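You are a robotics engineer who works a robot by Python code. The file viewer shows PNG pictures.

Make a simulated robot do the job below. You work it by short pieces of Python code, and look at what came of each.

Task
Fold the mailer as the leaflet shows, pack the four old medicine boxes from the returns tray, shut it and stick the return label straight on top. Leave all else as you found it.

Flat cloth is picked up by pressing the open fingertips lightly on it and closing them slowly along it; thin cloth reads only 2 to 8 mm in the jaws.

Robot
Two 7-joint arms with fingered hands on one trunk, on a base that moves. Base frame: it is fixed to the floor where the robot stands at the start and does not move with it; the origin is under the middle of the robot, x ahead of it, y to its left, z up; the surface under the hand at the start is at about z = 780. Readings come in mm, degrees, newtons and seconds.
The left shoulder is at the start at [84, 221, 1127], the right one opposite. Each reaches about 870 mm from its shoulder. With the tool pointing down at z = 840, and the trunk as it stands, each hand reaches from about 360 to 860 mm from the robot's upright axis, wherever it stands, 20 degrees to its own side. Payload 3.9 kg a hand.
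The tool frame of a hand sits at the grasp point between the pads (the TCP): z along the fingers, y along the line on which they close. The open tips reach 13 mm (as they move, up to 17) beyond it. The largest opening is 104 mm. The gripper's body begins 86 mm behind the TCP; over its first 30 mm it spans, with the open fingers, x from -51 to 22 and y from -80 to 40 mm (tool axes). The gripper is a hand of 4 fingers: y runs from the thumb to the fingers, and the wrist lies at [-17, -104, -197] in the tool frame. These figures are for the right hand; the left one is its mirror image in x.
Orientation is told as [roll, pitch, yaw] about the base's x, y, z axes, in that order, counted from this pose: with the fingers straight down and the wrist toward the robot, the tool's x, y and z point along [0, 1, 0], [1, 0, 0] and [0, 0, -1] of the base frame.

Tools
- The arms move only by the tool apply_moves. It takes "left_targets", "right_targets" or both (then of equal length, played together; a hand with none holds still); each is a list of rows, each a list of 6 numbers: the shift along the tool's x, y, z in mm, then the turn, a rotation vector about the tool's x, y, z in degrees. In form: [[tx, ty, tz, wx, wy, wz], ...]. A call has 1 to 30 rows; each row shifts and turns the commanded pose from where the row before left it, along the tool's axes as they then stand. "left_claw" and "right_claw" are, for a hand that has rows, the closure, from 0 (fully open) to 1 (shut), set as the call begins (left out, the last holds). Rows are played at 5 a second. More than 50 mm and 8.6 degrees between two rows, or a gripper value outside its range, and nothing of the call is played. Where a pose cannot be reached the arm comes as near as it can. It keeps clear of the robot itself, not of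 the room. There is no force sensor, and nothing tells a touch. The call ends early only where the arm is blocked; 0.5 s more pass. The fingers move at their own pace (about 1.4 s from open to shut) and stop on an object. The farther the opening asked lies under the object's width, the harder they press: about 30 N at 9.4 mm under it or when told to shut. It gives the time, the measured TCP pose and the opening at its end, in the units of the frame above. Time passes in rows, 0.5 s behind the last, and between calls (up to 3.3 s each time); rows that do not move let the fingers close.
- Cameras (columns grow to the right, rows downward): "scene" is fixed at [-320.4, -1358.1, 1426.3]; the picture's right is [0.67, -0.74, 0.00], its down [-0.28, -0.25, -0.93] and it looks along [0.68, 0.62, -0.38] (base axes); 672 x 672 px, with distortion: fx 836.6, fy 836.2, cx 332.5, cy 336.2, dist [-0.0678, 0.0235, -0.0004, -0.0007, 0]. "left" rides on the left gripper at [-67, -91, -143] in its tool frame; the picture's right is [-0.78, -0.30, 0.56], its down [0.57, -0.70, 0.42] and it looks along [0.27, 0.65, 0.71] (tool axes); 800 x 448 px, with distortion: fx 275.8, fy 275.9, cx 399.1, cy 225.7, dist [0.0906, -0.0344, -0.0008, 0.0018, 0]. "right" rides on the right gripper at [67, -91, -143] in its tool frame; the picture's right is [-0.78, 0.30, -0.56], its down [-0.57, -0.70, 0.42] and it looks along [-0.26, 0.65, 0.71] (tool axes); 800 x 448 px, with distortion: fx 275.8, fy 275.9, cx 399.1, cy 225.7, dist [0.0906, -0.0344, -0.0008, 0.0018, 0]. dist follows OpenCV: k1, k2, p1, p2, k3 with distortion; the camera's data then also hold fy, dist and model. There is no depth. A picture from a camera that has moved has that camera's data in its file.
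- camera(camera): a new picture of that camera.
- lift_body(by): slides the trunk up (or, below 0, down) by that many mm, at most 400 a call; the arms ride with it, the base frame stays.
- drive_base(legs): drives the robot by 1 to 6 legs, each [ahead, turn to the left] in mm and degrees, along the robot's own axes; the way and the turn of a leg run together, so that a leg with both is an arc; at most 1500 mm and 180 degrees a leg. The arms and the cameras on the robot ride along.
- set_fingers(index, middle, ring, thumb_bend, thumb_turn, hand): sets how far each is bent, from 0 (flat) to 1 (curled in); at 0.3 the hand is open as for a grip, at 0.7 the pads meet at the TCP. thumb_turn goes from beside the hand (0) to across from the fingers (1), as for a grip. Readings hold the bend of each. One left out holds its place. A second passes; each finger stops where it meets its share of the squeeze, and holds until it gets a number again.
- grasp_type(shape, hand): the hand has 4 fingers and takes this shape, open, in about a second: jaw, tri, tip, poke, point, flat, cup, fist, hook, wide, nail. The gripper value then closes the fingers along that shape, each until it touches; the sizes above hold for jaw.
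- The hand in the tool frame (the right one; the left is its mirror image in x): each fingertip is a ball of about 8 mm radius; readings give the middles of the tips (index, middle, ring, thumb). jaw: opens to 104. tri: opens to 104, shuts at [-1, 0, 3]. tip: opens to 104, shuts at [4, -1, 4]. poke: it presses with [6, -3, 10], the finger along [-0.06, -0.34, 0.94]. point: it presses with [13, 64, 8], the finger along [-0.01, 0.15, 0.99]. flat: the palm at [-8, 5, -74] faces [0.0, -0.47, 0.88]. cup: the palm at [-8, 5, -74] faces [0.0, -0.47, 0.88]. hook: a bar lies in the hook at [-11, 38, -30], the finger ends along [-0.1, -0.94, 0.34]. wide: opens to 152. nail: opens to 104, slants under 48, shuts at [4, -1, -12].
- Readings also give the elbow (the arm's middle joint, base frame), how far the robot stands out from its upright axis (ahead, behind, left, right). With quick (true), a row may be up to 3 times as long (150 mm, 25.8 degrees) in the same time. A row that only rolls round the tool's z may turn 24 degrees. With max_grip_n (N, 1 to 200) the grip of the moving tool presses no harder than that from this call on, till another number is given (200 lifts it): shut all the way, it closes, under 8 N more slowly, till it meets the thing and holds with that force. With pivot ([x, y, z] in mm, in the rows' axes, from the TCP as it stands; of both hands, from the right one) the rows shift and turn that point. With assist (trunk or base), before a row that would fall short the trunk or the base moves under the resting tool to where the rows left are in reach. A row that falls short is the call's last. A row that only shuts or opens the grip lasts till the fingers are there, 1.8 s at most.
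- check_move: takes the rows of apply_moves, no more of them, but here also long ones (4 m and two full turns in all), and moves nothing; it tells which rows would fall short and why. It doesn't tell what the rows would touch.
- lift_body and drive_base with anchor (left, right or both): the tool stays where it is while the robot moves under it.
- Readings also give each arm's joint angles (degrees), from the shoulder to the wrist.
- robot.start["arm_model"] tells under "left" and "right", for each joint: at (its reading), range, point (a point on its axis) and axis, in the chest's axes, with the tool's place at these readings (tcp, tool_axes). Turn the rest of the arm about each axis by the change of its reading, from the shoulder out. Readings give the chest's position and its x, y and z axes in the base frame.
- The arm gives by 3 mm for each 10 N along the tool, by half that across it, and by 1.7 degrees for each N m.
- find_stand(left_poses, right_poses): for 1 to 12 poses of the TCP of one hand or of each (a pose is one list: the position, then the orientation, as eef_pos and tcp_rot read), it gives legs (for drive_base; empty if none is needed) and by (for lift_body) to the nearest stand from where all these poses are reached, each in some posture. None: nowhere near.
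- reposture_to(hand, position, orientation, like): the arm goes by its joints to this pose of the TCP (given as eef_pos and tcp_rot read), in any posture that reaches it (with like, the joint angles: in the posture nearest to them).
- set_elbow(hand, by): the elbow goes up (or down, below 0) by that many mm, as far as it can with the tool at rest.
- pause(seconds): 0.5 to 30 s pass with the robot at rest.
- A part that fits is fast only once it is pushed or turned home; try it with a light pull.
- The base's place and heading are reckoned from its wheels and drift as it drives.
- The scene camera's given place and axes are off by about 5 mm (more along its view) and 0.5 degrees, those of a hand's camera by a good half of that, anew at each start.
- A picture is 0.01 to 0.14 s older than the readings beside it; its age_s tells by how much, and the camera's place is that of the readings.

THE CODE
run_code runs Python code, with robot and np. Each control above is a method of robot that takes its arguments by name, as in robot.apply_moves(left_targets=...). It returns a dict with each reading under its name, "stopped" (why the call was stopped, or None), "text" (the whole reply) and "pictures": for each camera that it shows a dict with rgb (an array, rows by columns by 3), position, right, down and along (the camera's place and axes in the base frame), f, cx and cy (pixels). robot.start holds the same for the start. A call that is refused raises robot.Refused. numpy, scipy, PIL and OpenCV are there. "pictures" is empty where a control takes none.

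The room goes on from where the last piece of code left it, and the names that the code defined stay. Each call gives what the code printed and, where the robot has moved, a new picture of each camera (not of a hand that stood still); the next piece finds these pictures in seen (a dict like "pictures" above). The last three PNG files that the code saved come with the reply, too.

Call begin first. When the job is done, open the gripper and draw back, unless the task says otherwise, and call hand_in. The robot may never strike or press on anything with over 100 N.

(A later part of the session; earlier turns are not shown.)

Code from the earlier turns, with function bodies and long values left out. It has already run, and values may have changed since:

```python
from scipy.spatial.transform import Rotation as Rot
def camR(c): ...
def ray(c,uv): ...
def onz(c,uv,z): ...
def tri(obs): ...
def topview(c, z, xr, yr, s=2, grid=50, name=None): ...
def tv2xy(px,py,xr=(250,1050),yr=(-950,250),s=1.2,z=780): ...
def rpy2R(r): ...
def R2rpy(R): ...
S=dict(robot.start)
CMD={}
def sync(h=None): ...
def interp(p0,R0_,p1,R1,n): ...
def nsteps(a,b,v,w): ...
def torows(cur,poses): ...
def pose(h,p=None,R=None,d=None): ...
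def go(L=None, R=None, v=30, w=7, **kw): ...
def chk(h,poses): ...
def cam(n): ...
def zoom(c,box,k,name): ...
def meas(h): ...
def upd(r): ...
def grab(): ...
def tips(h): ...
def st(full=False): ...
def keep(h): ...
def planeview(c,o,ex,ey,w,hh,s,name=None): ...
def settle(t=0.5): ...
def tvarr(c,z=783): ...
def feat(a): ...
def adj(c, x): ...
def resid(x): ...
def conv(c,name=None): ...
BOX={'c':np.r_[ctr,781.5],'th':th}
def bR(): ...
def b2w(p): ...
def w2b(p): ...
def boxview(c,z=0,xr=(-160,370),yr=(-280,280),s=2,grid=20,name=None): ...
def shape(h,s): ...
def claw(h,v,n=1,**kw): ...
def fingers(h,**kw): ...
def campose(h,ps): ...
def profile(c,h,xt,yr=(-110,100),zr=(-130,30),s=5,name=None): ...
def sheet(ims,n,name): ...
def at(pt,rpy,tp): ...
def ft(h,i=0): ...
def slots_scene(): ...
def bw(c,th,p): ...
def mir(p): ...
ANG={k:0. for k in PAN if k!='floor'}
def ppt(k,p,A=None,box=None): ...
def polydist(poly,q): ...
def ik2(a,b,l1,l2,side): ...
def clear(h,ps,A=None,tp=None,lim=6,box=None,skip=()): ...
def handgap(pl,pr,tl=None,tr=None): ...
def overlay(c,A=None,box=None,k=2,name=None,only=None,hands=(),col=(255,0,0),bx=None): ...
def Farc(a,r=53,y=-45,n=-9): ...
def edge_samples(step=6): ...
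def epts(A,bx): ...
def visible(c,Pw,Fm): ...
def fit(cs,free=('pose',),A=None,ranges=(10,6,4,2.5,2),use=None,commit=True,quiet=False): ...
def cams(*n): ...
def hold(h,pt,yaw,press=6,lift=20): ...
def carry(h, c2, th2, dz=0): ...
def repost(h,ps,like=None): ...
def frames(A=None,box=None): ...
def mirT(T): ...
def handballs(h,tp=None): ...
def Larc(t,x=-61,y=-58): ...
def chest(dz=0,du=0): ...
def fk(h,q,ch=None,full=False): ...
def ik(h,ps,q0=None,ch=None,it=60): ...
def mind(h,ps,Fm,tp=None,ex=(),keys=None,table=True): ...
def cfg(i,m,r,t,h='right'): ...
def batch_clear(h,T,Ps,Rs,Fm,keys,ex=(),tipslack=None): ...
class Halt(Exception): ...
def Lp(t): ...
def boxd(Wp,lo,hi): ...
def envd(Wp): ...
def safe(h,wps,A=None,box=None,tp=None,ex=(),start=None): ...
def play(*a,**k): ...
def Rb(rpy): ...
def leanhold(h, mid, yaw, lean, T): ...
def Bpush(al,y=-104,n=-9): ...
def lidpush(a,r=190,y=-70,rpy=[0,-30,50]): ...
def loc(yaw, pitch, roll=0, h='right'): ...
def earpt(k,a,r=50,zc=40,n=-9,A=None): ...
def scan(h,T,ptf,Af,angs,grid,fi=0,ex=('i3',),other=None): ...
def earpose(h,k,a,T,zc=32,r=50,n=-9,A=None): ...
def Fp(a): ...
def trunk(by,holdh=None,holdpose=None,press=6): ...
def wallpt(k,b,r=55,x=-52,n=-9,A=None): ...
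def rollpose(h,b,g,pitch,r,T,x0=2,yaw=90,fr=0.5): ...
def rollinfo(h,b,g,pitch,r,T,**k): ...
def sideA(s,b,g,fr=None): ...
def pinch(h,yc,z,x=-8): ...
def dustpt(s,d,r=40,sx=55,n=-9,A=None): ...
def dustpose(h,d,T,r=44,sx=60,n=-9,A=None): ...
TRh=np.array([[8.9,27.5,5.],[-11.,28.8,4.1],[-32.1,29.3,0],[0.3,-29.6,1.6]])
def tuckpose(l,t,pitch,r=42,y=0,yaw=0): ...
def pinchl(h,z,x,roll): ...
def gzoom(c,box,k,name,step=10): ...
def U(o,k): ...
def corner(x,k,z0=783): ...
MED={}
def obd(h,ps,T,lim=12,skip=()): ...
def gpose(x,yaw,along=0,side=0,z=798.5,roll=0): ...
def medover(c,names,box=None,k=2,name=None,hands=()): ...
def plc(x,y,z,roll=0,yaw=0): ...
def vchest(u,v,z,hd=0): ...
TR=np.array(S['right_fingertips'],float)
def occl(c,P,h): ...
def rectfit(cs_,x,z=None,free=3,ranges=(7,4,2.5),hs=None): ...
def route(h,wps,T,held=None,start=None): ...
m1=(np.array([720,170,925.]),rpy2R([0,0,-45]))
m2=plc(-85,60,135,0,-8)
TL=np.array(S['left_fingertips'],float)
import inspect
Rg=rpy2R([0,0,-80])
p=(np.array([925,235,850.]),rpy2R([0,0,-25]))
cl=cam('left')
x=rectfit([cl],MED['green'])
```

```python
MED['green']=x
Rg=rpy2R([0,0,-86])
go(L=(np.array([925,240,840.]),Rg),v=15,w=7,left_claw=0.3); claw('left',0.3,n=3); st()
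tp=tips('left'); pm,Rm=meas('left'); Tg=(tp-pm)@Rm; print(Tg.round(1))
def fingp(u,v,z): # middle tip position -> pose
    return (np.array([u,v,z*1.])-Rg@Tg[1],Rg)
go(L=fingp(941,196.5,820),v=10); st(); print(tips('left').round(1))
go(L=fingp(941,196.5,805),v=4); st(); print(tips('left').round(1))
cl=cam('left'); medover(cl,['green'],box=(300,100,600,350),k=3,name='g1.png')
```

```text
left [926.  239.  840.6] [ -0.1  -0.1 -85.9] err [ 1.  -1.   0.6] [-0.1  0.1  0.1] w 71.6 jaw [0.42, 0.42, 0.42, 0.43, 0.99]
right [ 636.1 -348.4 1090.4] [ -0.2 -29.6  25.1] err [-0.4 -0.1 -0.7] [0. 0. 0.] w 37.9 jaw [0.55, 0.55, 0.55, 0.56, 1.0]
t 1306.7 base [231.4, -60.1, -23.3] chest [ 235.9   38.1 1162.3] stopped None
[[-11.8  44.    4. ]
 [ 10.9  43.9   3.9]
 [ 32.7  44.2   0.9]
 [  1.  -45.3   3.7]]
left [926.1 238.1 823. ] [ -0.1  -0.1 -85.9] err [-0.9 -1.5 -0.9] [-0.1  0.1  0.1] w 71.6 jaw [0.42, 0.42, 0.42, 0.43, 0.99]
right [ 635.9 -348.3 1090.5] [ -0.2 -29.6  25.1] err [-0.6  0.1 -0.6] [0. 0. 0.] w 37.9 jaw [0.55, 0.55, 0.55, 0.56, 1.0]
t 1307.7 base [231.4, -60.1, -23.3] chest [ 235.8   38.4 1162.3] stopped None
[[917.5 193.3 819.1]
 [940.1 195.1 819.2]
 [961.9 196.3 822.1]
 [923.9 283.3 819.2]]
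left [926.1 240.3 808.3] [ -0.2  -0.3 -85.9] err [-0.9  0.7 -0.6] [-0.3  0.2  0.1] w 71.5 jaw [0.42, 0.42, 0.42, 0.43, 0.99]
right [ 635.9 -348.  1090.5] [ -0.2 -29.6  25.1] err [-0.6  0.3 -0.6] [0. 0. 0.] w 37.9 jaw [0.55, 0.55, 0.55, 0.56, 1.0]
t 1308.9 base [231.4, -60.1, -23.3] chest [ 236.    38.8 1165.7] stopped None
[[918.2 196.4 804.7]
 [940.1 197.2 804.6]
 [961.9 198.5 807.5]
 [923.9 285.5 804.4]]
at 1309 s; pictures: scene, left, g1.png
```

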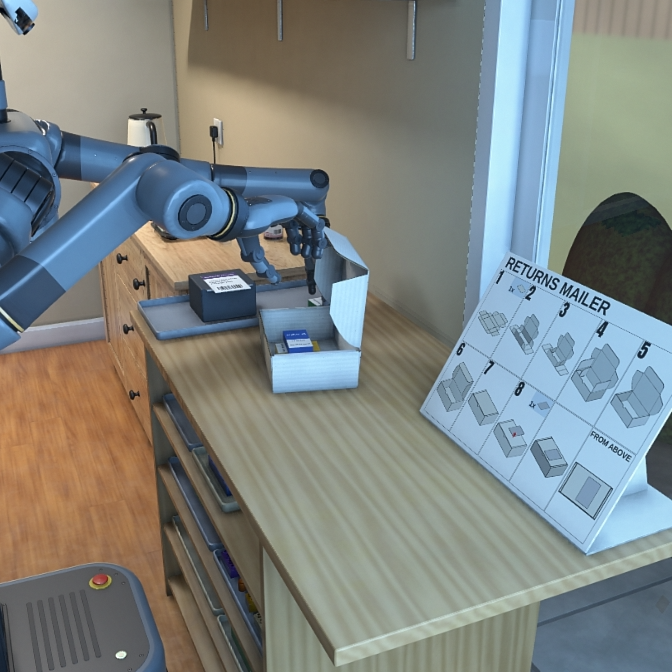

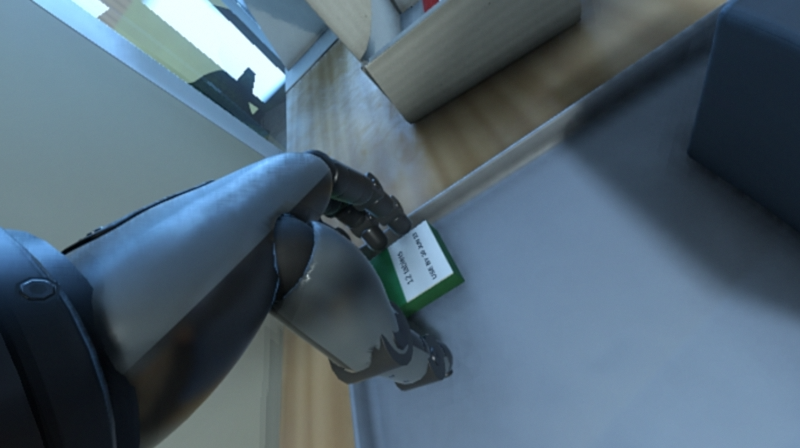

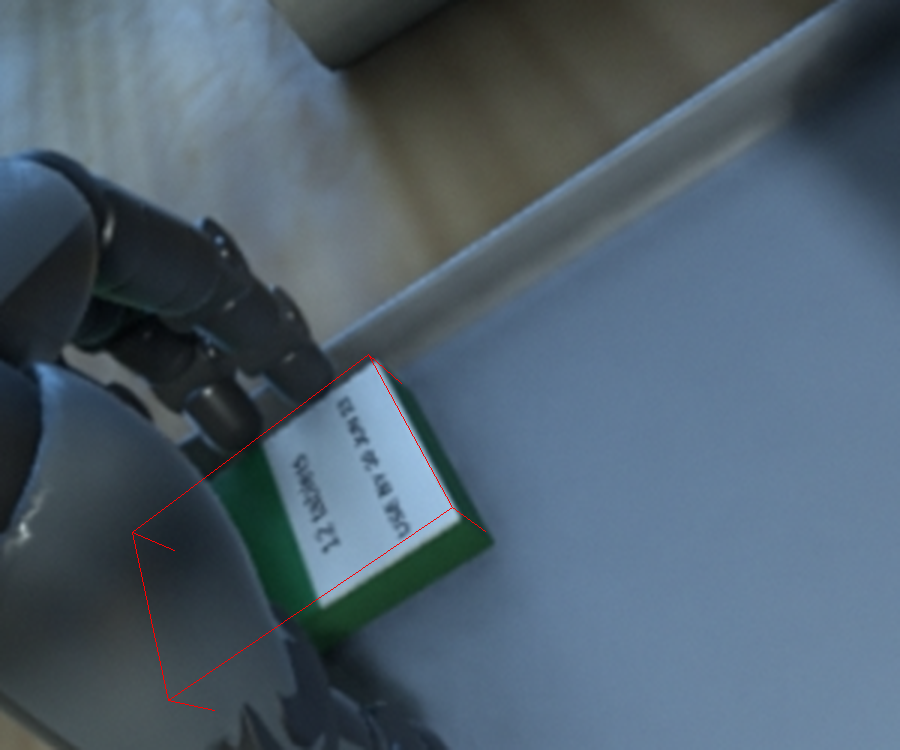

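```python
go(L=[fingp(941,200,802),fingp(940,208,799),fingp(937,222,796)],v=4); st(); print(tips('left').round(1))
cl=cam('left'); x=MED['green'].copy(); x[1]+=28; x[0]-=3; x=rectfit([cl],x,ranges=(9,5,2.5)); MED['green']=x; medover(cl,['green'],box=(300,100,600,350),k=3,name='g1.png')
```

```text
Traceback (most recent call last):
  File "code170", line 1, in <module>
    go(L=[fingp(941,200,802),fingp(940,208,799),fingp(937,222,796)],v=4); st(); print(tips('left').round(1))
    ~~^^^^^^^^^^^^^^^^^^^^^^^^^^^^^^^^^^^^^^^^^^^^^^^^^^^^^^^^^^^^^^^^^^
  File "code4", line 64, in go
    return play(T.get('left'),T.get('right'),**kw)
  File "code49", line 21, in play
    r=_play(*a,**k)
  File "code48", line 13, in play
    if 'fall short' in tx or 'in reach' not in tx: raise Halt('not played (chunk %d): '%i+tx[:500])
                                                   ^^^^^^^^^^^^^^^^^^^^^^^^^^^^^^^^^^^^^^^^^^^^^^^^
Halt: not played (chunk 0): left hand would fall short: row 5 (row 5: the arm is stretched; short by 5.0 mm and 0.0 degrees; the last pose is in reach with the trunk moved by -50.0 mm; with assist the robot looks for a place from which the rows are in reach)
left fingertips at the last pose, as now bent (base frame): [[926.0, -171.0, 796.0], [946.0, -180.0, 796.0], [967.0, -187.0, 799.0], [966.0, -92.0, 797.0]]
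at 1309 s; pictures: scene
```

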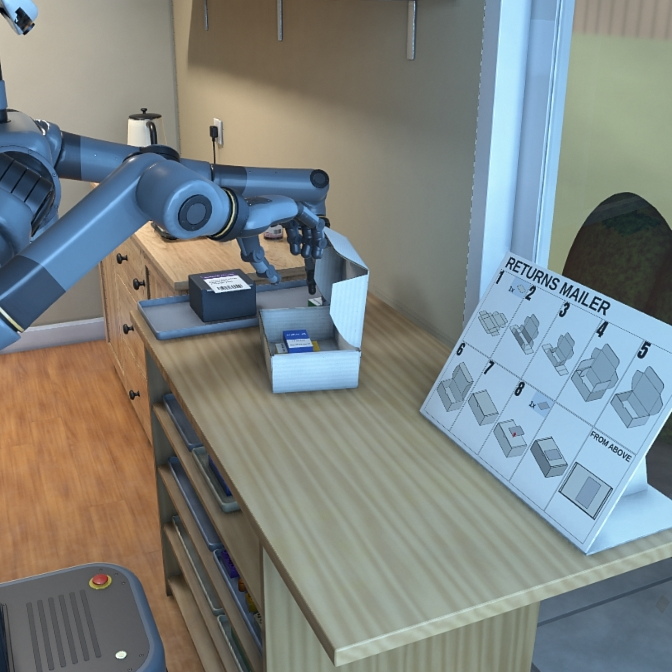

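```python
go(L=fingp(941,197,840),v=10)
print({k:v for k,v in S.items() if 'elbow' in k})
```

```text
{'left_elbow': [672.7, 72.7, 1086.7], 'right_elbow': [-10.3, -439.0, 1035.9]}
at 1310 s; pictures: scene, left
```

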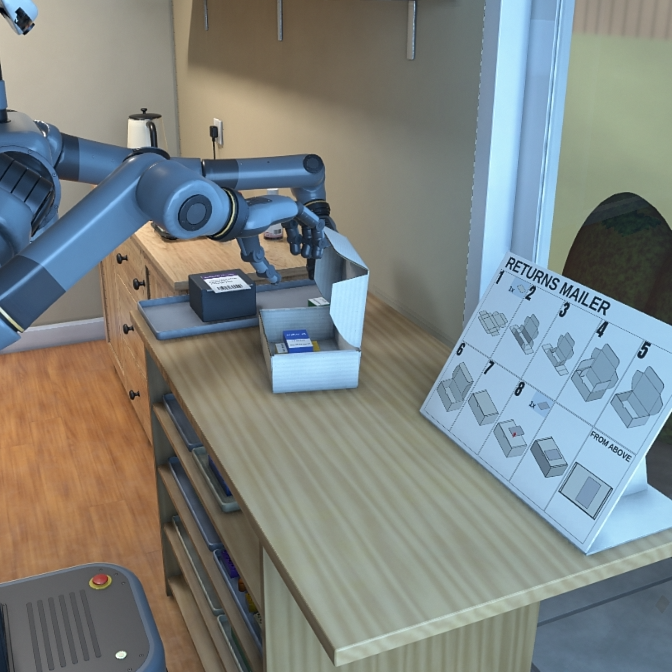

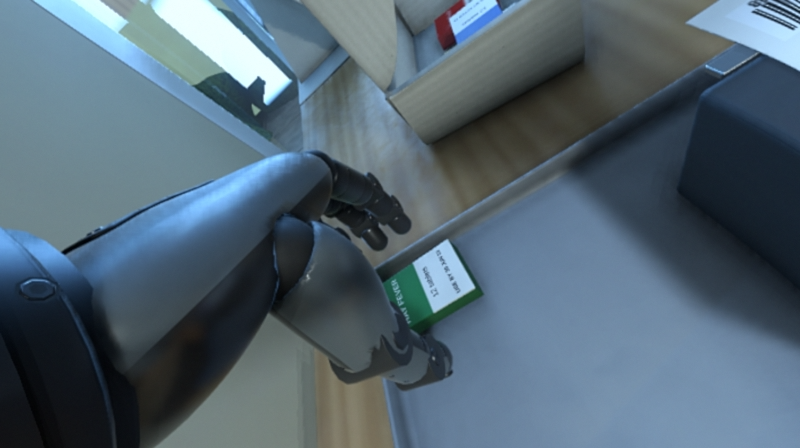

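```python
trunk(-55); st()
go(L=fingp(941,197.5,818),v=10)
go(L=fingp(941,197.5,805),v=5); print(tips('left').round(1))
go(L=[fingp(941,201,802),fingp(940,208,799),fingp(937,222,796)],v=4); st(); print(tips('left').round(1))
cl=cam('left'); x=MED['green'].copy(); x[1]+=28; x[0]-=3; x=rectfit([cl],x,ranges=(9,5,2.5)); MED['green']=x; medover(cl,['green'],box=(300,100,600,350),k=3,name='g1.png')
```

```text
left [926.8 239.5 844.3] [  0.    0.  -85.9] err [0. 0. 0.] [0. 0. 0.] w 71.9 jaw [0.42, 0.42, 0.42, 0.43, 0.99]
right [ 636.3 -348.5 1091. ] [ -0.2 -29.6  25.1] err [0. 0. 0.] [0. 0. 0.] w 37.9 jaw [0.55, 0.55, 0.55, 0.56, 1.0]
t 1311.5 base [231.4, -60.1, -23.3] chest [ 235.7   38.  1110.3] stopped None
[[917.3 194.9 804. ]
 [939.8 196.6 803.9]
 [961.5 197.9 806.8]
 [923.5 284.9 803.9]]
left [922.8 264.6 798.9] [  0.   -0.1 -85.9] err [-0.2 -0.4 -1. ] [-0.1 -0.   0.1] w 71.8 jaw [0.42, 0.42, 0.42, 0.43, 0.99]
right [ 636.3 -348.6 1090.3] [ -0.2 -29.6  25.1] err [ 0.  -0.1 -0.7] [0. 0. 0.] w 37.9 jaw [0.55, 0.55, 0.55, 0.56, 1.0]
t 1315.5 base [231.4, -60.1, -23.3] chest [ 235.8   37.9 1110.3] stopped None
[[914.4 219.9 795.2]
 [936.9 221.6 795.1]
 [958.6 222.9 798.1]
 [920.6 309.9 795.1]]
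rect [934.9 251.7   3.6  76.9  45.   16.1 783.5] n 23 med 0.1
at 1315 s; pictures: scene, left, g1.png
```

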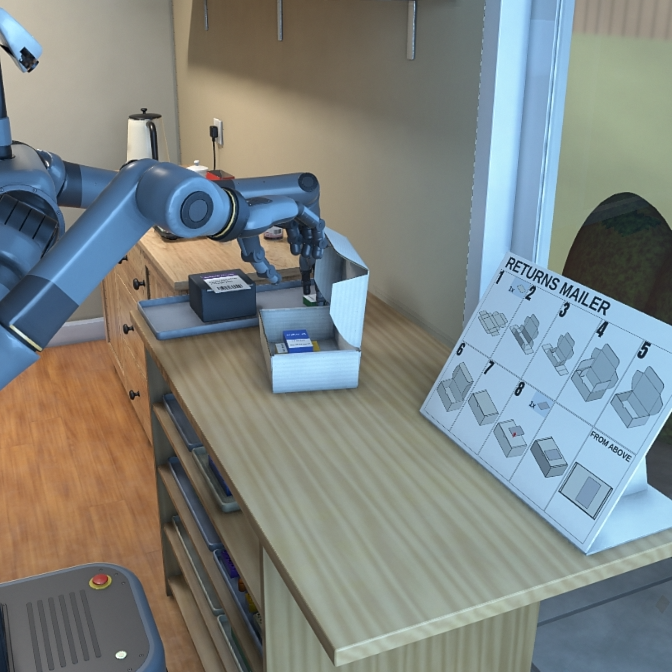

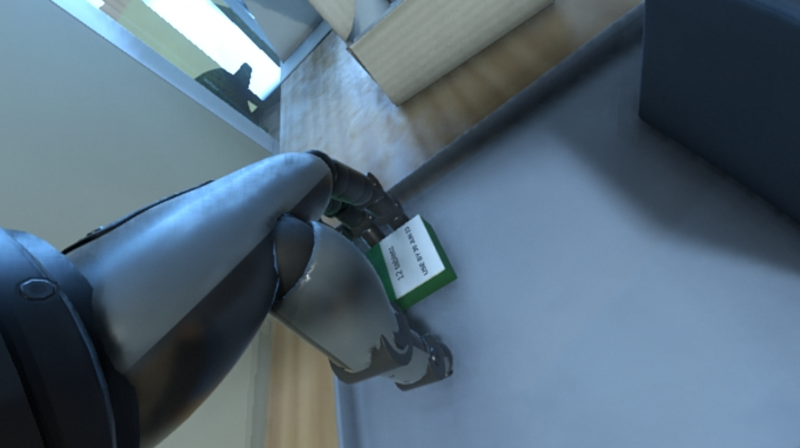

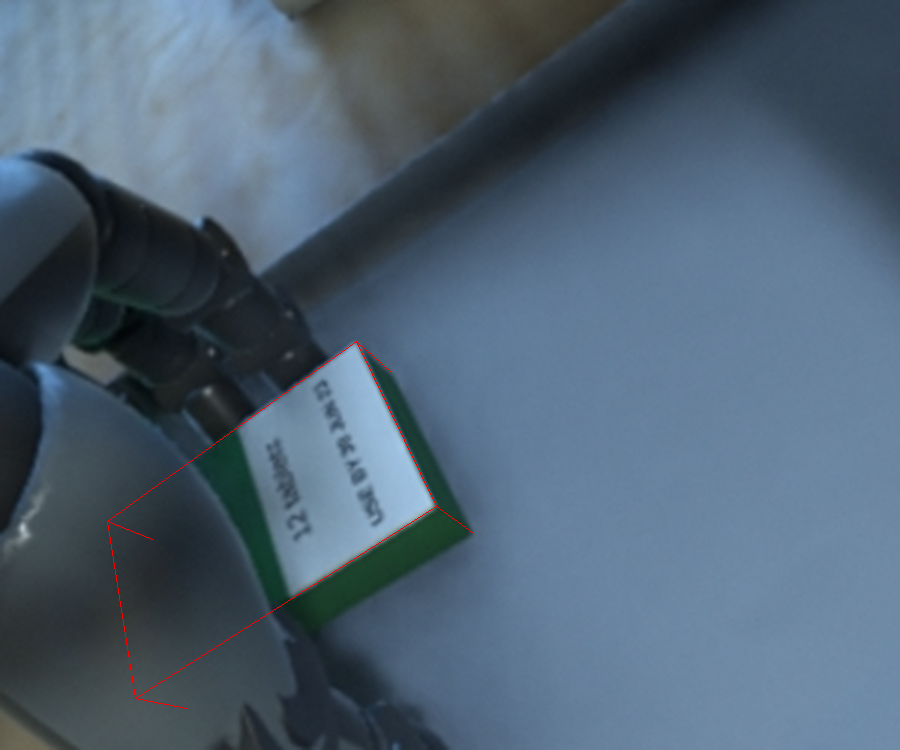

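```python
g=gpose(MED['green'],-86.4,0,-7,798.5); print(g[0], obd('left',g,Tg))
go(L=g,v=6)
claw('left',0.8,n=4,max_grip_n=10); st()
go(L=(g[0]+[-4,3,15],g[1]),v=5); st()
up=(np.array([900,275,925.]),rpy2R([0,0,-75]))
go(L=[(g[0]+[-8,8,60],g[1]),up],v=15); st()
```

```text
[927.9 251.3 798.5] {'rimR': ('m2', -2.0), 'rimB': ('r3', 6.2), 'trayfloor': ('m3', 3.6)}
left [926.8 251.8 798.6] [  0.   -0.4 -86.4] err [-1.1  0.6  0.1] [-0.4 -0.   0. ] w 40.3 jaw [0.55, 0.55, 0.55, 0.54, 1.0]
right [ 636.3 -348.5 1090.3] [ -0.2 -29.6  25.1] err [ 0.   0.  -0.7] [0. 0. 0.] w 37.9 jaw [0.55, 0.55, 0.55, 0.56, 1.0]
t 1318.2 base [231.4, -60.1, -23.3] chest [ 235.7   38.  1110.3] stopped None
left [922.1 253.1 813.5] [  0.   -0.3 -86.4] err [-1.8 -1.1  0. ] [-0.3 -0.   0. ] w 40.3 jaw [0.55, 0.55, 0.55, 0.54, 1.0]
right [ 636.2 -348.4 1090.4] [ -0.2 -29.6  25.1] err [-0.   0.1 -0.6] [0. 0. 0.] w 37.9 jaw [0.55, 0.55, 0.55, 0.56, 1.0]
t 1319.3 base [231.4, -60.1, -23.3] chest [ 235.7   38.1 1110.3] stopped None
left [899.8 276.1 924.5] [ -0.2   0.1 -75.1] err [-0.2  1.1 -0.5] [ 0.   0.2 -0.1] w 40.3 jaw [0.55, 0.55, 0.55, 0.54, 1.0]
right [ 636.3 -348.4 1090.4] [ -0.2 -29.6  25.1] err [ 0.1  0.1 -0.6] [0. 0. 0.] w 37.9 jaw [0.55, 0.55, 0.55, 0.56, 1.0]
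t 1321.6 base [231.4, -60.1, -23.3] chest [ 236.1   38.  1109.8] stopped None
at 1322 s; pictures: scene, left
```

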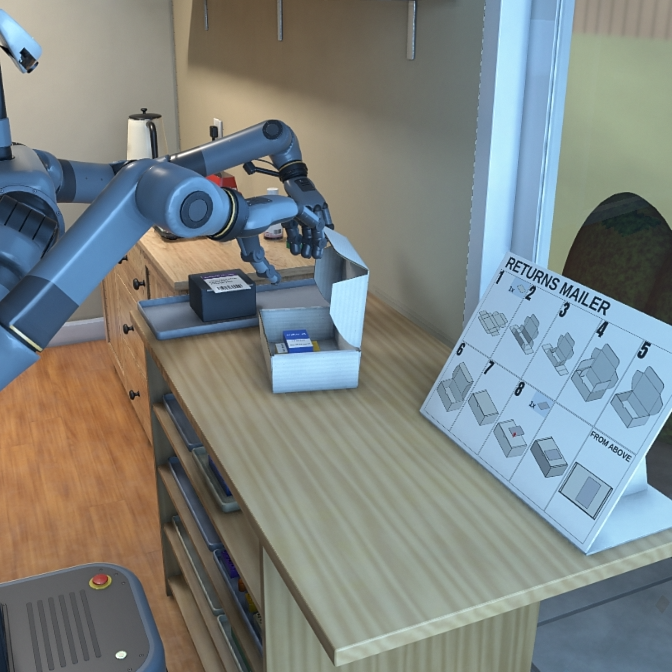

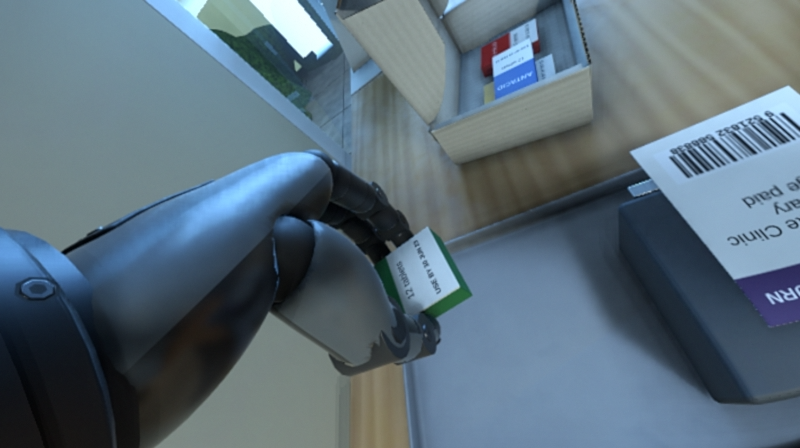

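```python
trunk(55)
n3=plc(-60,-40,130); n4=plc(-8,-56,92); n5=plc(-6,-56,34.2)
Th=(tips('left')-meas('left')[0])@meas('left')[1]
print(route('left',[m1,m2,n3,n4,n5],Th,held='green'))
print(chk('left',[m1,m2,n3,n4,n5]))
print(handgap(n4,CMD['right'],Th,TRh))
```

```text
{'F': ('t3', 35.3), 'DR': ('i1', 16.9), 'B': ('m1', 20.7)}
every row is in reach
left fingertips at the last pose, as now bent (base frame): [[682.0, -416.0, 812.0], [694.0, -400.0, 812.0], [707.0, -383.0, 815.0], [642.0, -374.0, 813.0]]
(183.3, 'cam', 'i3')
at 1323 s; pictures: scene
```

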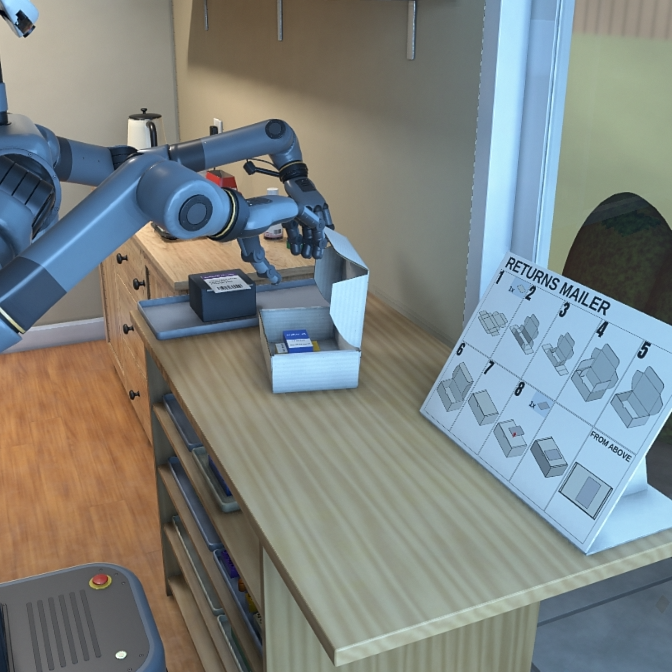

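```python
n4=plc(-16,-54,95)
go(L=[m1,m2,n3,n4],v=25,w=6)
go(L=[plc(-14,-55,62),plc(-8,-55,42)],v=12); st()
cl=cam('left')
p_,R_=meas('left'); x=np.array([*(p_+R_[:,0]*8)[:2],BOX['th']+90,76.9,45,16.1,p_[2]-15]); x=rectfit([cl],x); print(w2b([x[0],x[1],x[6]]))
```

```text
left [766.5 -86.  824. ] [ -0.1   0.  -13.3] err [ 0.3 -1.8  0.5] [-0.1  0.  -0. ] w 40.3 jaw [0.55, 0.55, 0.55, 0.54, 1.0]
right [ 636.4 -348.6 1090.7] [ -0.2 -29.6  25.1] err [-0.  -0.2  0.4] [0. 0. 0.] w 37.9 jaw [0.55, 0.55, 0.55, 0.56, 1.0]
t 1329.5 base [231.4, -60.1, -23.3] chest [ 236.7   38.1 1164.2] stopped None
rect [769.1 -79.1  77.5  76.9  45.   16.1 809. ] n 20 med 0.07
[ -6.4 -49.4  27.5]
at 1329 s; pictures: scene, left
```

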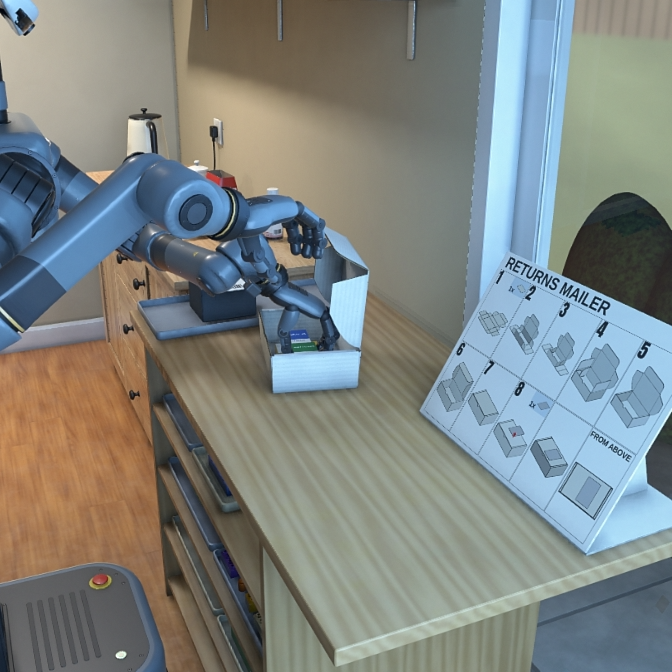

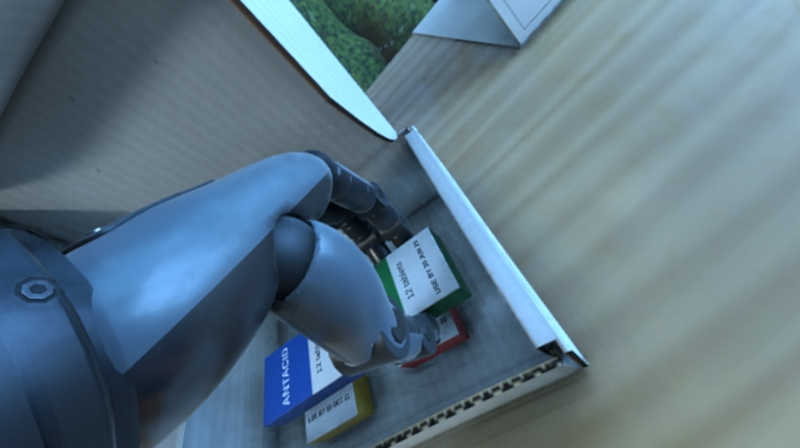

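```python
go(L=plc(-8,-54.5,33.8),v=4); st()
claw('left',0.47,n=4)
go(L=[plc(-9,-54,60)],v=10,w=5)
go(L=[plc(-20,-50,95),plc(-60,-30,130),plc(-90,0,140)],v=15,w=5)
del MED['green']; st()
cs=cams()
fit(cs[:2],('pose','lid','T','DL','DR'))
overlay(cs[1],k=1.6,name='o1.png'); overlay(cs[0],box=(230,200,400,410),k=4,name='o2.png')
```

```text
left [766.6 -86.6 815.8] [ -0.2  -0.1 -13.3] err [ 0.2 -2.9  0.5] [-0.2 -0.1 -0. ] w 40.3 jaw [0.55, 0.55, 0.55, 0.54, 1.0]
right [ 636.3 -348.5 1090.7] [ -0.2 -29.6  25.1] err [-0.1 -0.2  0.4] [0. 0. 0.] w 37.9 jaw [0.55, 0.55, 0.55, 0.56, 1.0]
t 1330.6 base [231.4, -60.1, -23.3] chest [ 236.6   38.1 1164.2] stopped None
left [697.7 -13.7 920.6] [ -0.3  -0.2 -13.3] err [-1.4 -1.9 -0.9] [-0.3 -0.1 -0. ] w 52.8 jaw [0.49, 0.49, 0.49, 0.51, 1.0]
right [ 636.2 -348.2 1090.9] [ -0.2 -29.6  25.1] err [-0.2  0.1  0.6] [0. 0. 0.] w 37.9 jaw [0.55, 0.55, 0.55, 0.56, 1.0]
t 1335.6 base [231.4, -60.1, -23.3] chest [ 237.    38.8 1166.4] stopped None
fit [786.1 -28.1 781.5] -13.14 {'lid': np.float64(-5.0), 'T': np.float64(66.4), 'DL': np.float64(104.0), 'DR': np.float64(97.0)} n 440 {'lid': 5, 'T': 59, 'DL': 22, 'DR': 60} med 0.48
at 1336 s; pictures: scene, left, o1.png, o2.png
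```

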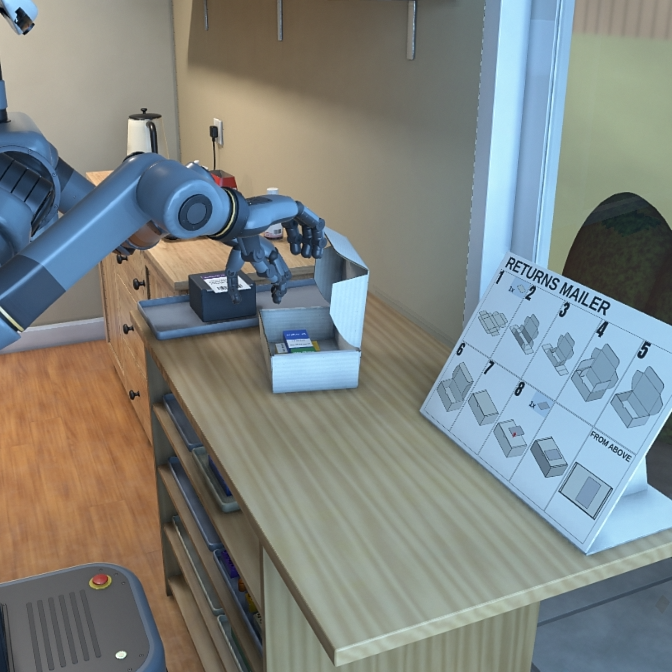

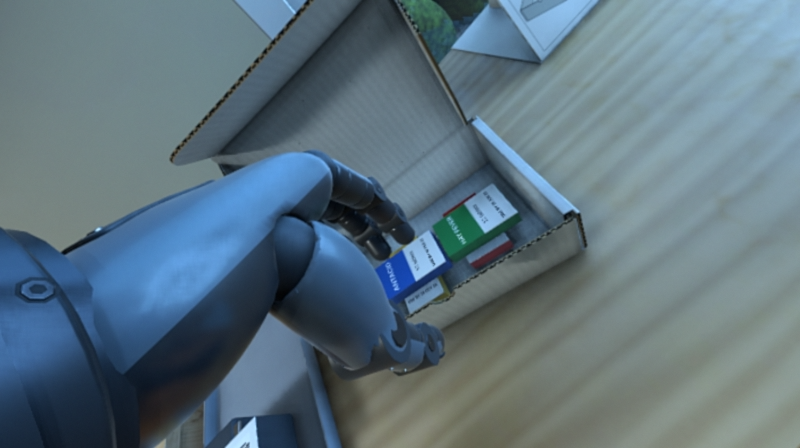

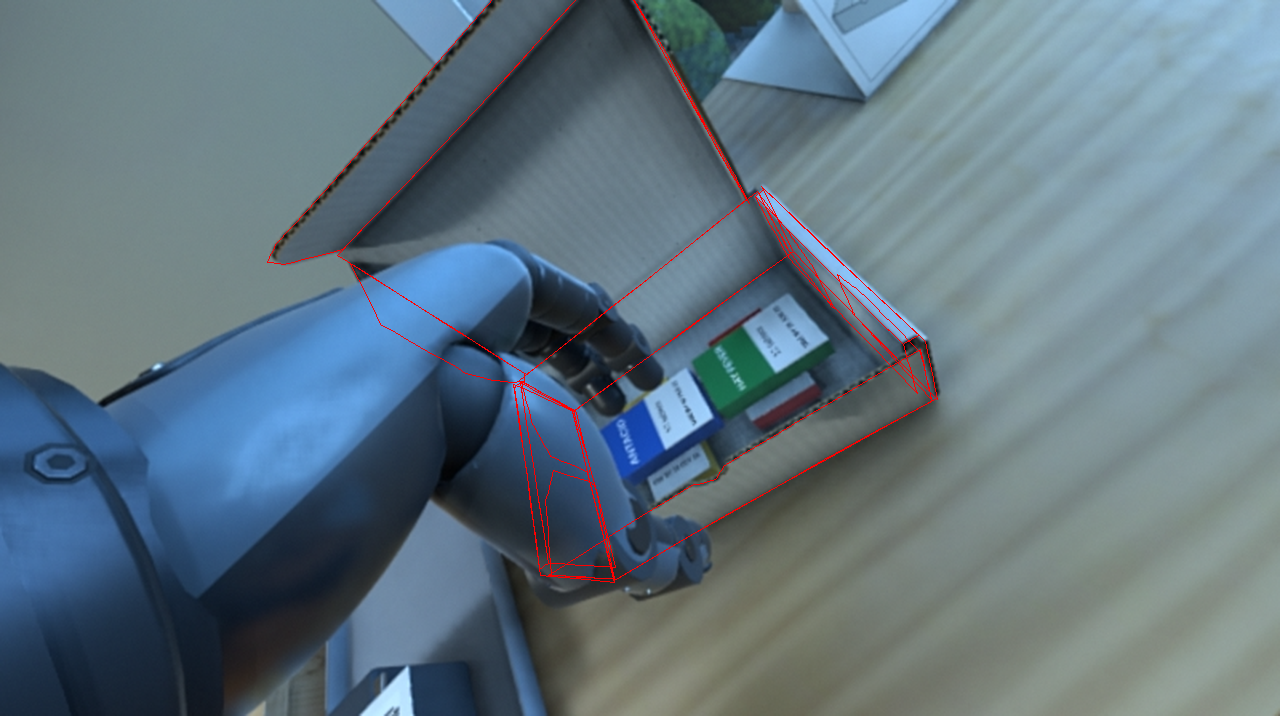

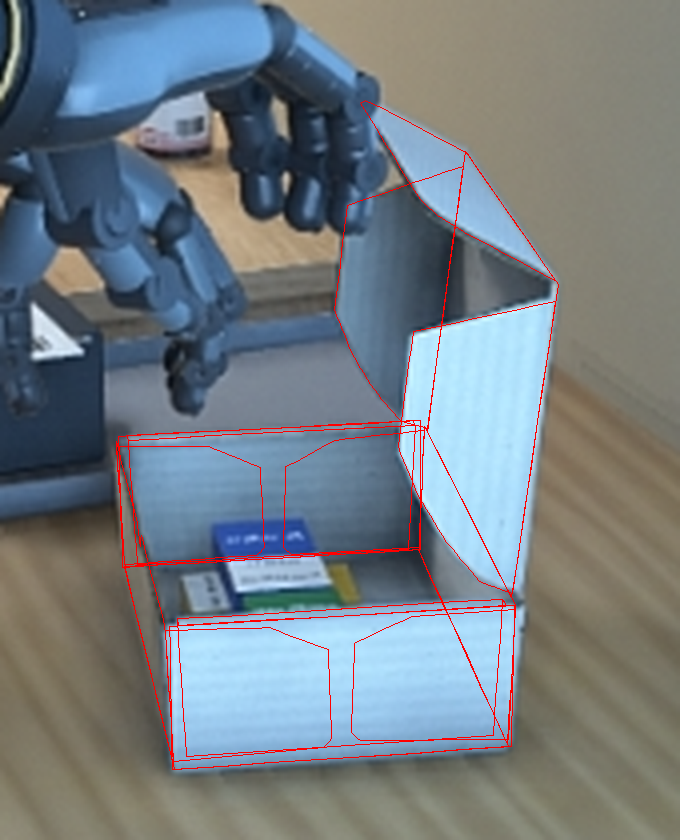

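```python
cl=cs[1]
for nm,px,z in [('green',(492,183),817),('green',(518,212),817),('green',(452,252),817),('blue',(429,230),817.5),('blue',(448,260),817.5),('blue',(391,298),817.5)]:
    print(nm, np.round(w2b(onz(cl,px,z)),1))
print(BOX,ANG)
print(S['left_joints'] if 'left_joints' in S else [k for k in S])
```

```text
green [[ 15.1 -90.   35.5]]
green [[-30.  -90.8  35.5]]
green [[-27.7 -19.3  35.5]]
blue [[11.4 -8.6 36. ]]
blue [[-33.2 -12.   36. ]]
blue [[-34.1  62.5  36. ]]
{'c': array([786.1, -28.1, 781.5]), 'th': np.float64(-13.135506143732883)} {'F': np.float64(87.69657395238399), 'B': np.float64(88.29085913521565), 'lid': np.float64(-5.030368367522625), 'T': np.float64(66.41784843130871), 'eFL': np.float64(94.12851093195447), 'eBL': np.float64(93.44557606105589), 'DL': np.float64(103.9976756995671), 'SL': 88.0, 'PL': 90.0, 'IL': 91.0, 'eFR': np.float64(88.65526587173842), 'eBR': np.float64(93.88303264884894), 'DR': np.float64(96.98427925731204), 'SR': 89.0, 'PR': 90.0, 'IR': 91.0}
['stopped', 'text', 'time', 'left_eef_pos', 'left_tcp_rot', 'left_gripper_width', 'left_shape', 'left_bend', 'left_fingertips', 'left_joint angles', 'left_elbow', 'right_eef_pos', 'right_tcp_rot', 'right_gripper_width', 'right_shape', 'right_bend', 'right_fingertips', 'right_joint angles', 'right_elbow', 'trunk travel left (down, up)', 'robot x, y, heading', 'stands out', 'chest position', 'chest axes', 'pictures', 'arm_model', 'taken', "right joints allow a turn about the tool's z of", "left joints allow a turn about the tool's z of", 'left hand out of reach, approached as far as the arm can']
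at 1336 s; pictures: none, as the robot has not moved
```

```python
claw('left',0.47,n=1)
pm,Rm=meas('left'); TC=(tips('left')-pm)@Rm; print(TC.round(1))
def AA(phi,T): return {**ANG,'lid':phi,'T':T}
def closer(phi,T,l,y=0,pitch=None,n=-9.5,pmax=0):
    A=AA(phi,T); pt=ppt('T',[286.5+l,y,n],A)
    if pitch is None:
        Rl,tl=frames(A)['lid']
        def gap(pc):
            ps=at(pt,Rb([0,pc,0]),TC[3]); W=ps[0]+TC[:2]@ps[1].T
            return -(((W-tl)@Rl)[:,2]).max()-9.5
        pcs=np.arange(-70,pmax+.01,0.25); g=np.array([gap(p) for p in pcs]); 
        pitch=pmax if g[-1]>0 else pcs[np.where(g>0)[0].max()]
    return at(pt,Rb([0,pitch,0]),TC[3])
for phi,T,l in [(-5,66,47),(0,72,46),(8,80,44),(18,86,42),(28,88,40),(40,89,38),(52,90,36),(58,98,35),(62,104,34),(68,104,34),(72,102,34)]:
    ps=closer(phi,T,l); A=AA(phi,T)
    print(phi,T,w2b(ps[0]).round(0),R2rpy(ps[1]).round(0),'tip',w2b(ppt('T',[350.5,0,-1.5],A)).round(1),clear('left',ps,A,TC,lim=10))
```

```text
[[ -9.9  35.4   4.2]
 [ 11.2  34.9   4.5]
 [ 32.6  34.8   0.9]
 [ -0.4 -35.3   3.3]]
-5 66 [ 93.   0. 246.] [  0.   0. -13.] tip [ 39.1  -0.  244.2] {'T': ('t3', 0.7)}
0 72 [ 76.   0. 239.] [  0.   0. -13.] tip [ 21.1  -0.  234.1] {'T': ('t3', 0.7)}
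8 80 [ 53.   0. 226.] [  0.   0. -13.] tip [ -3.1   0.  215.9] {'T': ('t3', 0.7)}
18 86 [ 28.   0. 209.] [  0.   0. -13.] tip [-26.9   0.  193.2] {'T': ('t3', 0.7)}
28 88 [  7.   0. 192.] [  0.   0. -13.] tip [-46.4   0.  171.3] {'T': ('t3', 0.7)}
40 89 [-14.   0. 168.] [  0.   0. -13.] tip [-64.9  -0.  142.5] {'lid': ('m3', 7.7), 'T': ('t3', 0.7)}
52 90 [-30.   0. 142.] [  0.  -2. -13.] tip [-76.7   0.  110.7] {'lid': ('m3', 0.8), 'T': ('t3', 0.7)}
58 98 [-33.   0. 127.] [ -0.  -8. -13.] tip [-72.8   0.   89.9] {'lid': ('m3', 0.8), 'T': ('t3', 0.7)}
62 104 [-33.   0. 118.] [  0. -11. -13.] tip [-67.8   0.   77.1] {'lid': ('m3', 0.8), 'T': ('t3', 0.7)}
68 104 [-38.   0. 106.] [  0. -17. -13.] tip [-68.1  -0.   61.9] {'lid': ('m3', 0.8), 'T': ('t3', 0.7)}
72 102 [-42.   0.  99.] [  0. -21. -13.] tip [-69.6   0.   52.2] {'lid': ('m3', 0.8), 'T': ('t3', 0.7)}
at 1336 s; pictures: scene
```

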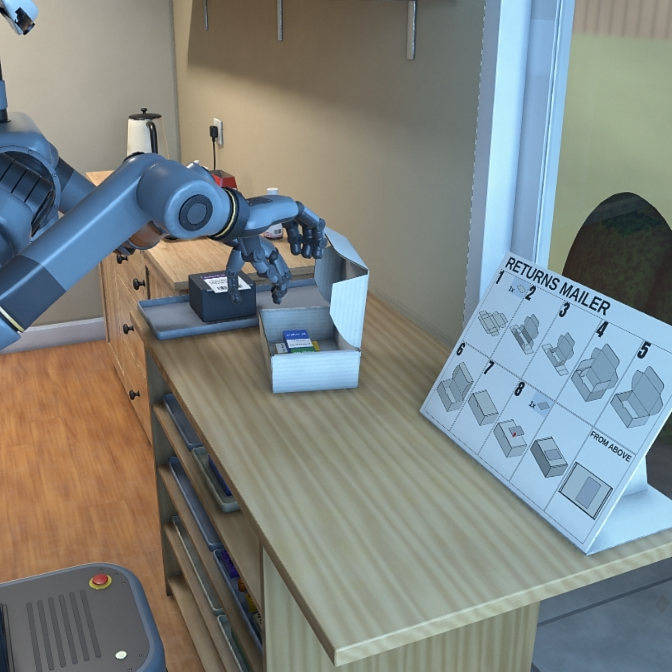

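```python
def seq(h,poses,ch=None,q0=None):
    q=q0
    for ps in poses:
        q,e=ik(h,ps,q,ch); print(np.round(q),round(e,1))
P1=[(-5,66,48,-15),(0,72,47,-14),(8,80,45,-13),(18,86,43,-12),(28,88,41,-11)]
P2=[(40,89,39,-9),(52,91,37,-8),(58,98,36,None),(62,104,35,None),(68,104,35,None),(72,102,35,None)]
W1=[closer(a,b,c,pitch=d) for a,b,c,d in P1]; W2=[closer(a,b,c,pitch=d) for a,b,c,d in P2]
pre=[(b2w([-70,0,230]),Rb([0,-10,0])),(b2w([-20,0,290]),Rb([0,-15,0])),(W1[0][0]+[0,0,25],W1[0][1])]
print(S['left_joint angles'],S['right_joint angles'],S['trunk travel left (down, up)'])
print(safe('left',pre,tp=TC))
print(chk('left',pre+W1+W2)); seq('left',pre+W1+W2)
# blocker
def blocker(dx=0,dz=0,lean=18,yaw=84,y=0,T=None):
    T=TR if T is None else T
    R0=Rb([0,0,yaw]); Rl=Rot.from_rotvec(bR()[:,1]*np.radians(lean)).as_matrix()@R0
    return at(b2w([87+dx,y,50+dz]),Rl,(T[0]+T[3])/2)
print(TR)
b0=blocker(); print(w2b(b0[0]+TR@b0[1].T).round(1))
for phi,T in [(28,88),(40,89),(70,100)]: print(phi,clear('right',b0,AA(phi,T),TR,lim=25))
for w_ in W1[-1:]+W2: print(handgap(w_,b0,TC,TR))
print(chk('right',[(b0[0]+[0,-150,150],b0[1]),b0]))
```

```text
[41.5, 24.4, -59.6, 123.6, 16.6, -98.4, 65.6] [-38.2, 48.8, 60.8, 142.4, 100.9, -58.7, -14.9] [-618.0, 322.0]
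((18.1, 'T', 't3', 2), (143.9, 'wall', 'm1', 2))
every row is in reach
left fingertips at the last pose, as now bent (base frame): [[694.0, -350.0, 889.0], [707.0, -333.0, 889.0], [719.0, -315.0, 892.0], [647.0, -302.0, 863.0]]
[  48.   24.  -54.  128.   15. -102.   65.] 0.1
[  56.   22.  -49.  121.   18. -100.   61.] 0.1
[ 63.  19. -49.  97.  21. -85.  56.] 0.5
[ 61.  19. -51.  97.  19. -82.  57.] 0.0
[ 59.  19. -51. 100.  19. -85.  58.] 0.3
[ 56.  21. -52. 105.  17. -87.  59.] 0.0
[ 53.  22. -53. 109.  16. -89.  60.] 0.0
[ 50.  23. -55. 113.  14. -90.  62.] 0.0
[ 47.  24. -57. 115.  13. -90.  63.] 0.0
[ 43.  25. -59. 116.  11. -89.  64.] 0.0
[ 42.  25. -61. 116.   8. -87.  65.] 0.0
[ 40.  26. -64. 116.   3. -83.  67.] 0.0
[ 37.  28. -67. 117.  -7. -79.  71.] 0.0
[ 35.  29. -70. 116. -14. -76.  74.] 0.0
[[  8.8  26.9   4.5]
 [-10.4  28.1   3.9]
 [-31.8  27.6  -0.2]
 [  0.7 -29.    3. ]]
[[ 85.7  28.2  49.6]
 [104.2  27.4  44.3]
 [125.6  24.7  41.6]
 [ 88.3 -28.2  50.4]]
28 {'B': ('i3', 0.9), 'lid': ('i2', 4.5)}
40 {'B': ('i3', 0.9), 'lid': ('i2', 4.5)}
70 {'B': ('i3', 0.9), 'lid': ('i2', 4.5)}
(49.4, 'i2', 'cam')
(56.8, 'i1', 'cam')
(69.7, 'i1', 'cam')
(76.1, 'i1', 'cam')
(78.4, 'm2', 'palm')
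(83.9, 'm2', 'i1')
(87.6, 'm2', 'i1')
every row is in reach
right fingertips at the last pose, as now bent (base frame): [[792.0, -376.0, 831.0], [805.0, -389.0, 825.0], [822.0, -403.0, 822.0], [761.0, -422.0, 831.0]]
at 1336 s; pictures: scene
```

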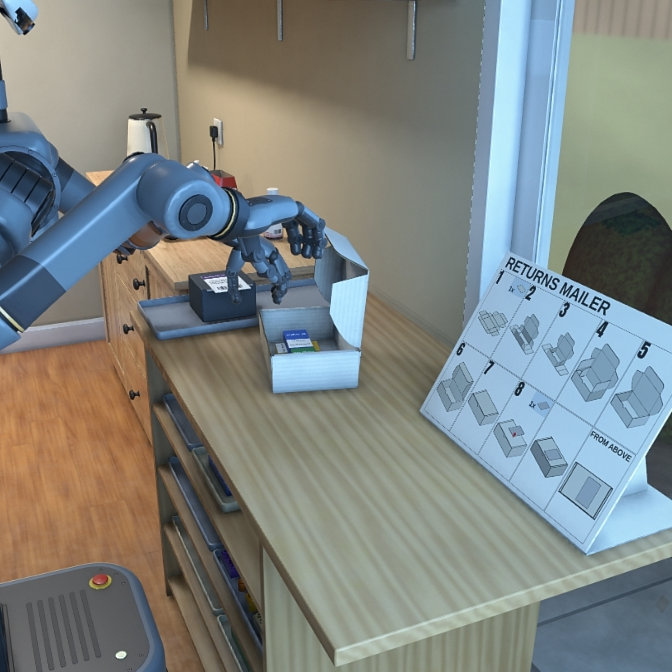

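```python
claw('right',0.2,n=5); pm,Rm=meas('right'); TB=(tips('right')-pm)@Rm; print(TB.round(1))
b0=blocker(T=TB); print(w2b(b0[0]+TB@b0[1].T).round(1))
bw=blocker(dx=22,y=-90,dz=5,lean=18,T=TB)
print(clear('right',bw,None,TB,lim=25), handgap(W1[0],bw,TC,TB))
prr=[(b2w([20,-290,230]),Rb([0,-5,65])),(b2w([110,-220,120]),bw[1]),bw]
print(safe('right',prr,tp=TB))
print(safe('right',[blocker(dx=12,T=TB),b0],A=AA(28,88),tp=TB,start=bw))
print(chk('right',prr+[blocker(dx=12,T=TB),b0])); seq('right',prr+[b0])
for p in prr+[b0]: print(p[0].round(), (p[0]+p[1]@[-17,-104,-197]).round())
```

```text
[[ 11.6  48.9   4.6]
 [-11.3  48.7   4.2]
 [-34.   48.9   0.4]
 [  0.1 -49.5   3.8]]
[[ 86.3  49.5  49.8]
 [108.1  46.9  43.1]
 [130.8  44.8  39.8]
 [ 87.7 -49.5  50.2]]
{'B': ('i3', 23.4), 'lid': ('i3', 24.9)} (116.3, 'i3', 'palm')
((17.5, 'lid', 'i3', 2), (52.9, 'leaf', 'wrist', 2))
((1.5, 'B', 'i3', 1), (54.1, 'leaf', 'wrist', 0))
every row is in reach
right fingertips at the last pose, as now bent (base frame): [[806.0, -360.0, 831.0], [821.0, -374.0, 825.0], [837.0, -390.0, 820.0], [746.0, -439.0, 832.0]]
[-10.  94.  16. 113. 119. -58. -35.] 0.0
[ 52.  55. -36.  63. 107. -91. -52.] 0.0
[ 57.  39. -42.  55. 100. -81. -49.] 0.1
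[ 58.  32. -46.  58.  97. -75. -40.] 0.5
[ 740. -315. 1012.] [ 678. -421. 1199.]
[ 843. -267.  902.] [ 884. -385. 1087.]
[ 878. -142.  839.] [ 919. -260. 1024.]
[877. -50. 834.] [ 918. -167. 1019.]
at 1338 s; pictures: scene, right
```

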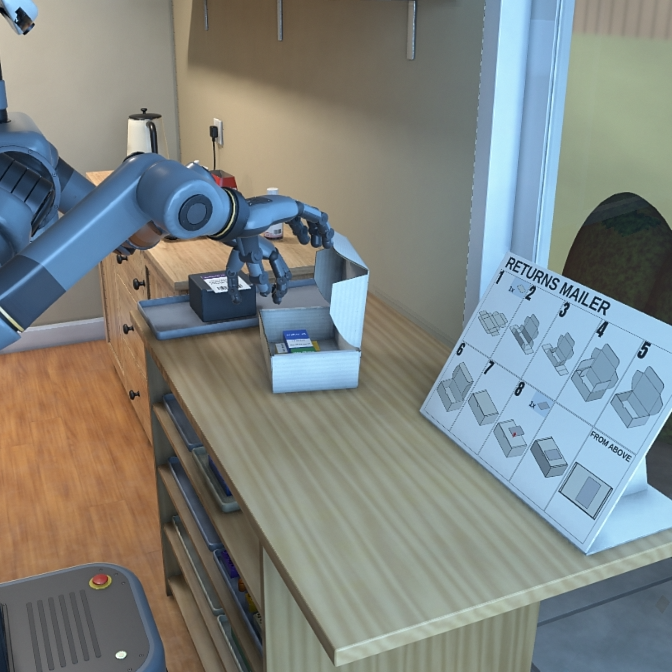

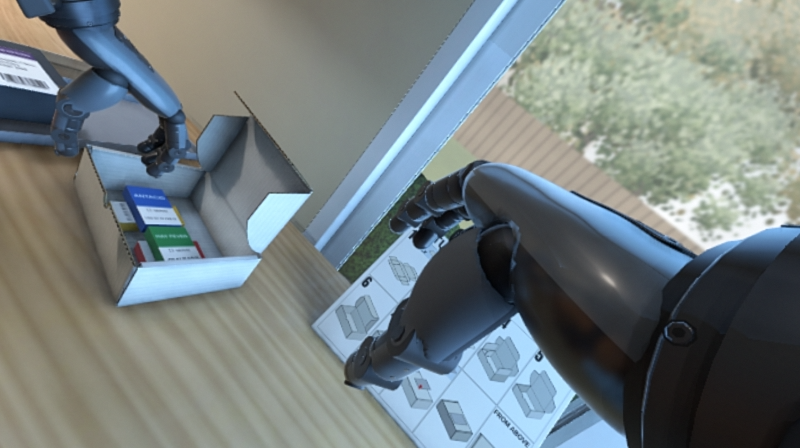

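```python
cs=cams(); fit(cs,('pose','lid','T','DL','DR'))
go(L=pre[:2],v=25,w=6)
go(R=prr[0],v=25,w=6); st(); print(S['right_joint angles'],S['right_elbow'])
go(R=prr[1],v=20,w=6); st(); print(S['right_joint angles'],S['right_elbow'])
```

```text
fit [787.3 -29.9 781.5] -12.94 {'lid': np.float64(-4.3), 'T': np.float64(65.8), 'DL': np.float64(107.9), 'DR': np.float64(97.2)} n 683 {'lid': 8, 'T': 95, 'DL': 54, 'DR': 91} med 0.58
left [ 767.6  -27.9 1073.1] [ -0.2 -14.8 -12.9] err [ 1.  -4.3  1.6] [-0.1  0.2  0.2] w 52.8 jaw [0.49, 0.49, 0.49, 0.51, 1.0]
right [ 739.1 -319.5 1011.2] [-0.1 -5.  51.8] err [-0.5 -4.4 -0.3] [-0.1 -0.1 -0.1] w 84.8 jaw [0.38, 0.38, 0.38, 0.37, 0.99]
t 1341.9 base [231.4, -60.1, -23.3] chest [ 235.9   38.1 1164.7] stopped None
[-7.5, 90.4, 15.9, 113.4, 115.9, -61.5, -33.7] [107.0, -566.1, 1175.0]
left [ 767.6  -28.  1073.2] [ -0.2 -14.8 -12.9] err [ 1.  -4.5  1.7] [-0.1  0.2  0.2] w 52.8 jaw [0.49, 0.49, 0.49, 0.51, 1.0]
right [ 840.9 -268.6  900. ] [18.   1.7 71. ] err [-2.3 -1.2 -1.5] [ 0.2  0.  -0.2] w 84.8 jaw [0.38, 0.38, 0.38, 0.37, 0.99]
t 1344.0 base [231.4, -60.0, -23.3] chest [ 235.8   38.  1164.8] stopped None
[50.2, 53.9, -31.9, 63.2, 103.8, -92.4, -51.5] [334.2, -555.6, 1093.8]
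at 1344 s; pictures: scene, right, left
```

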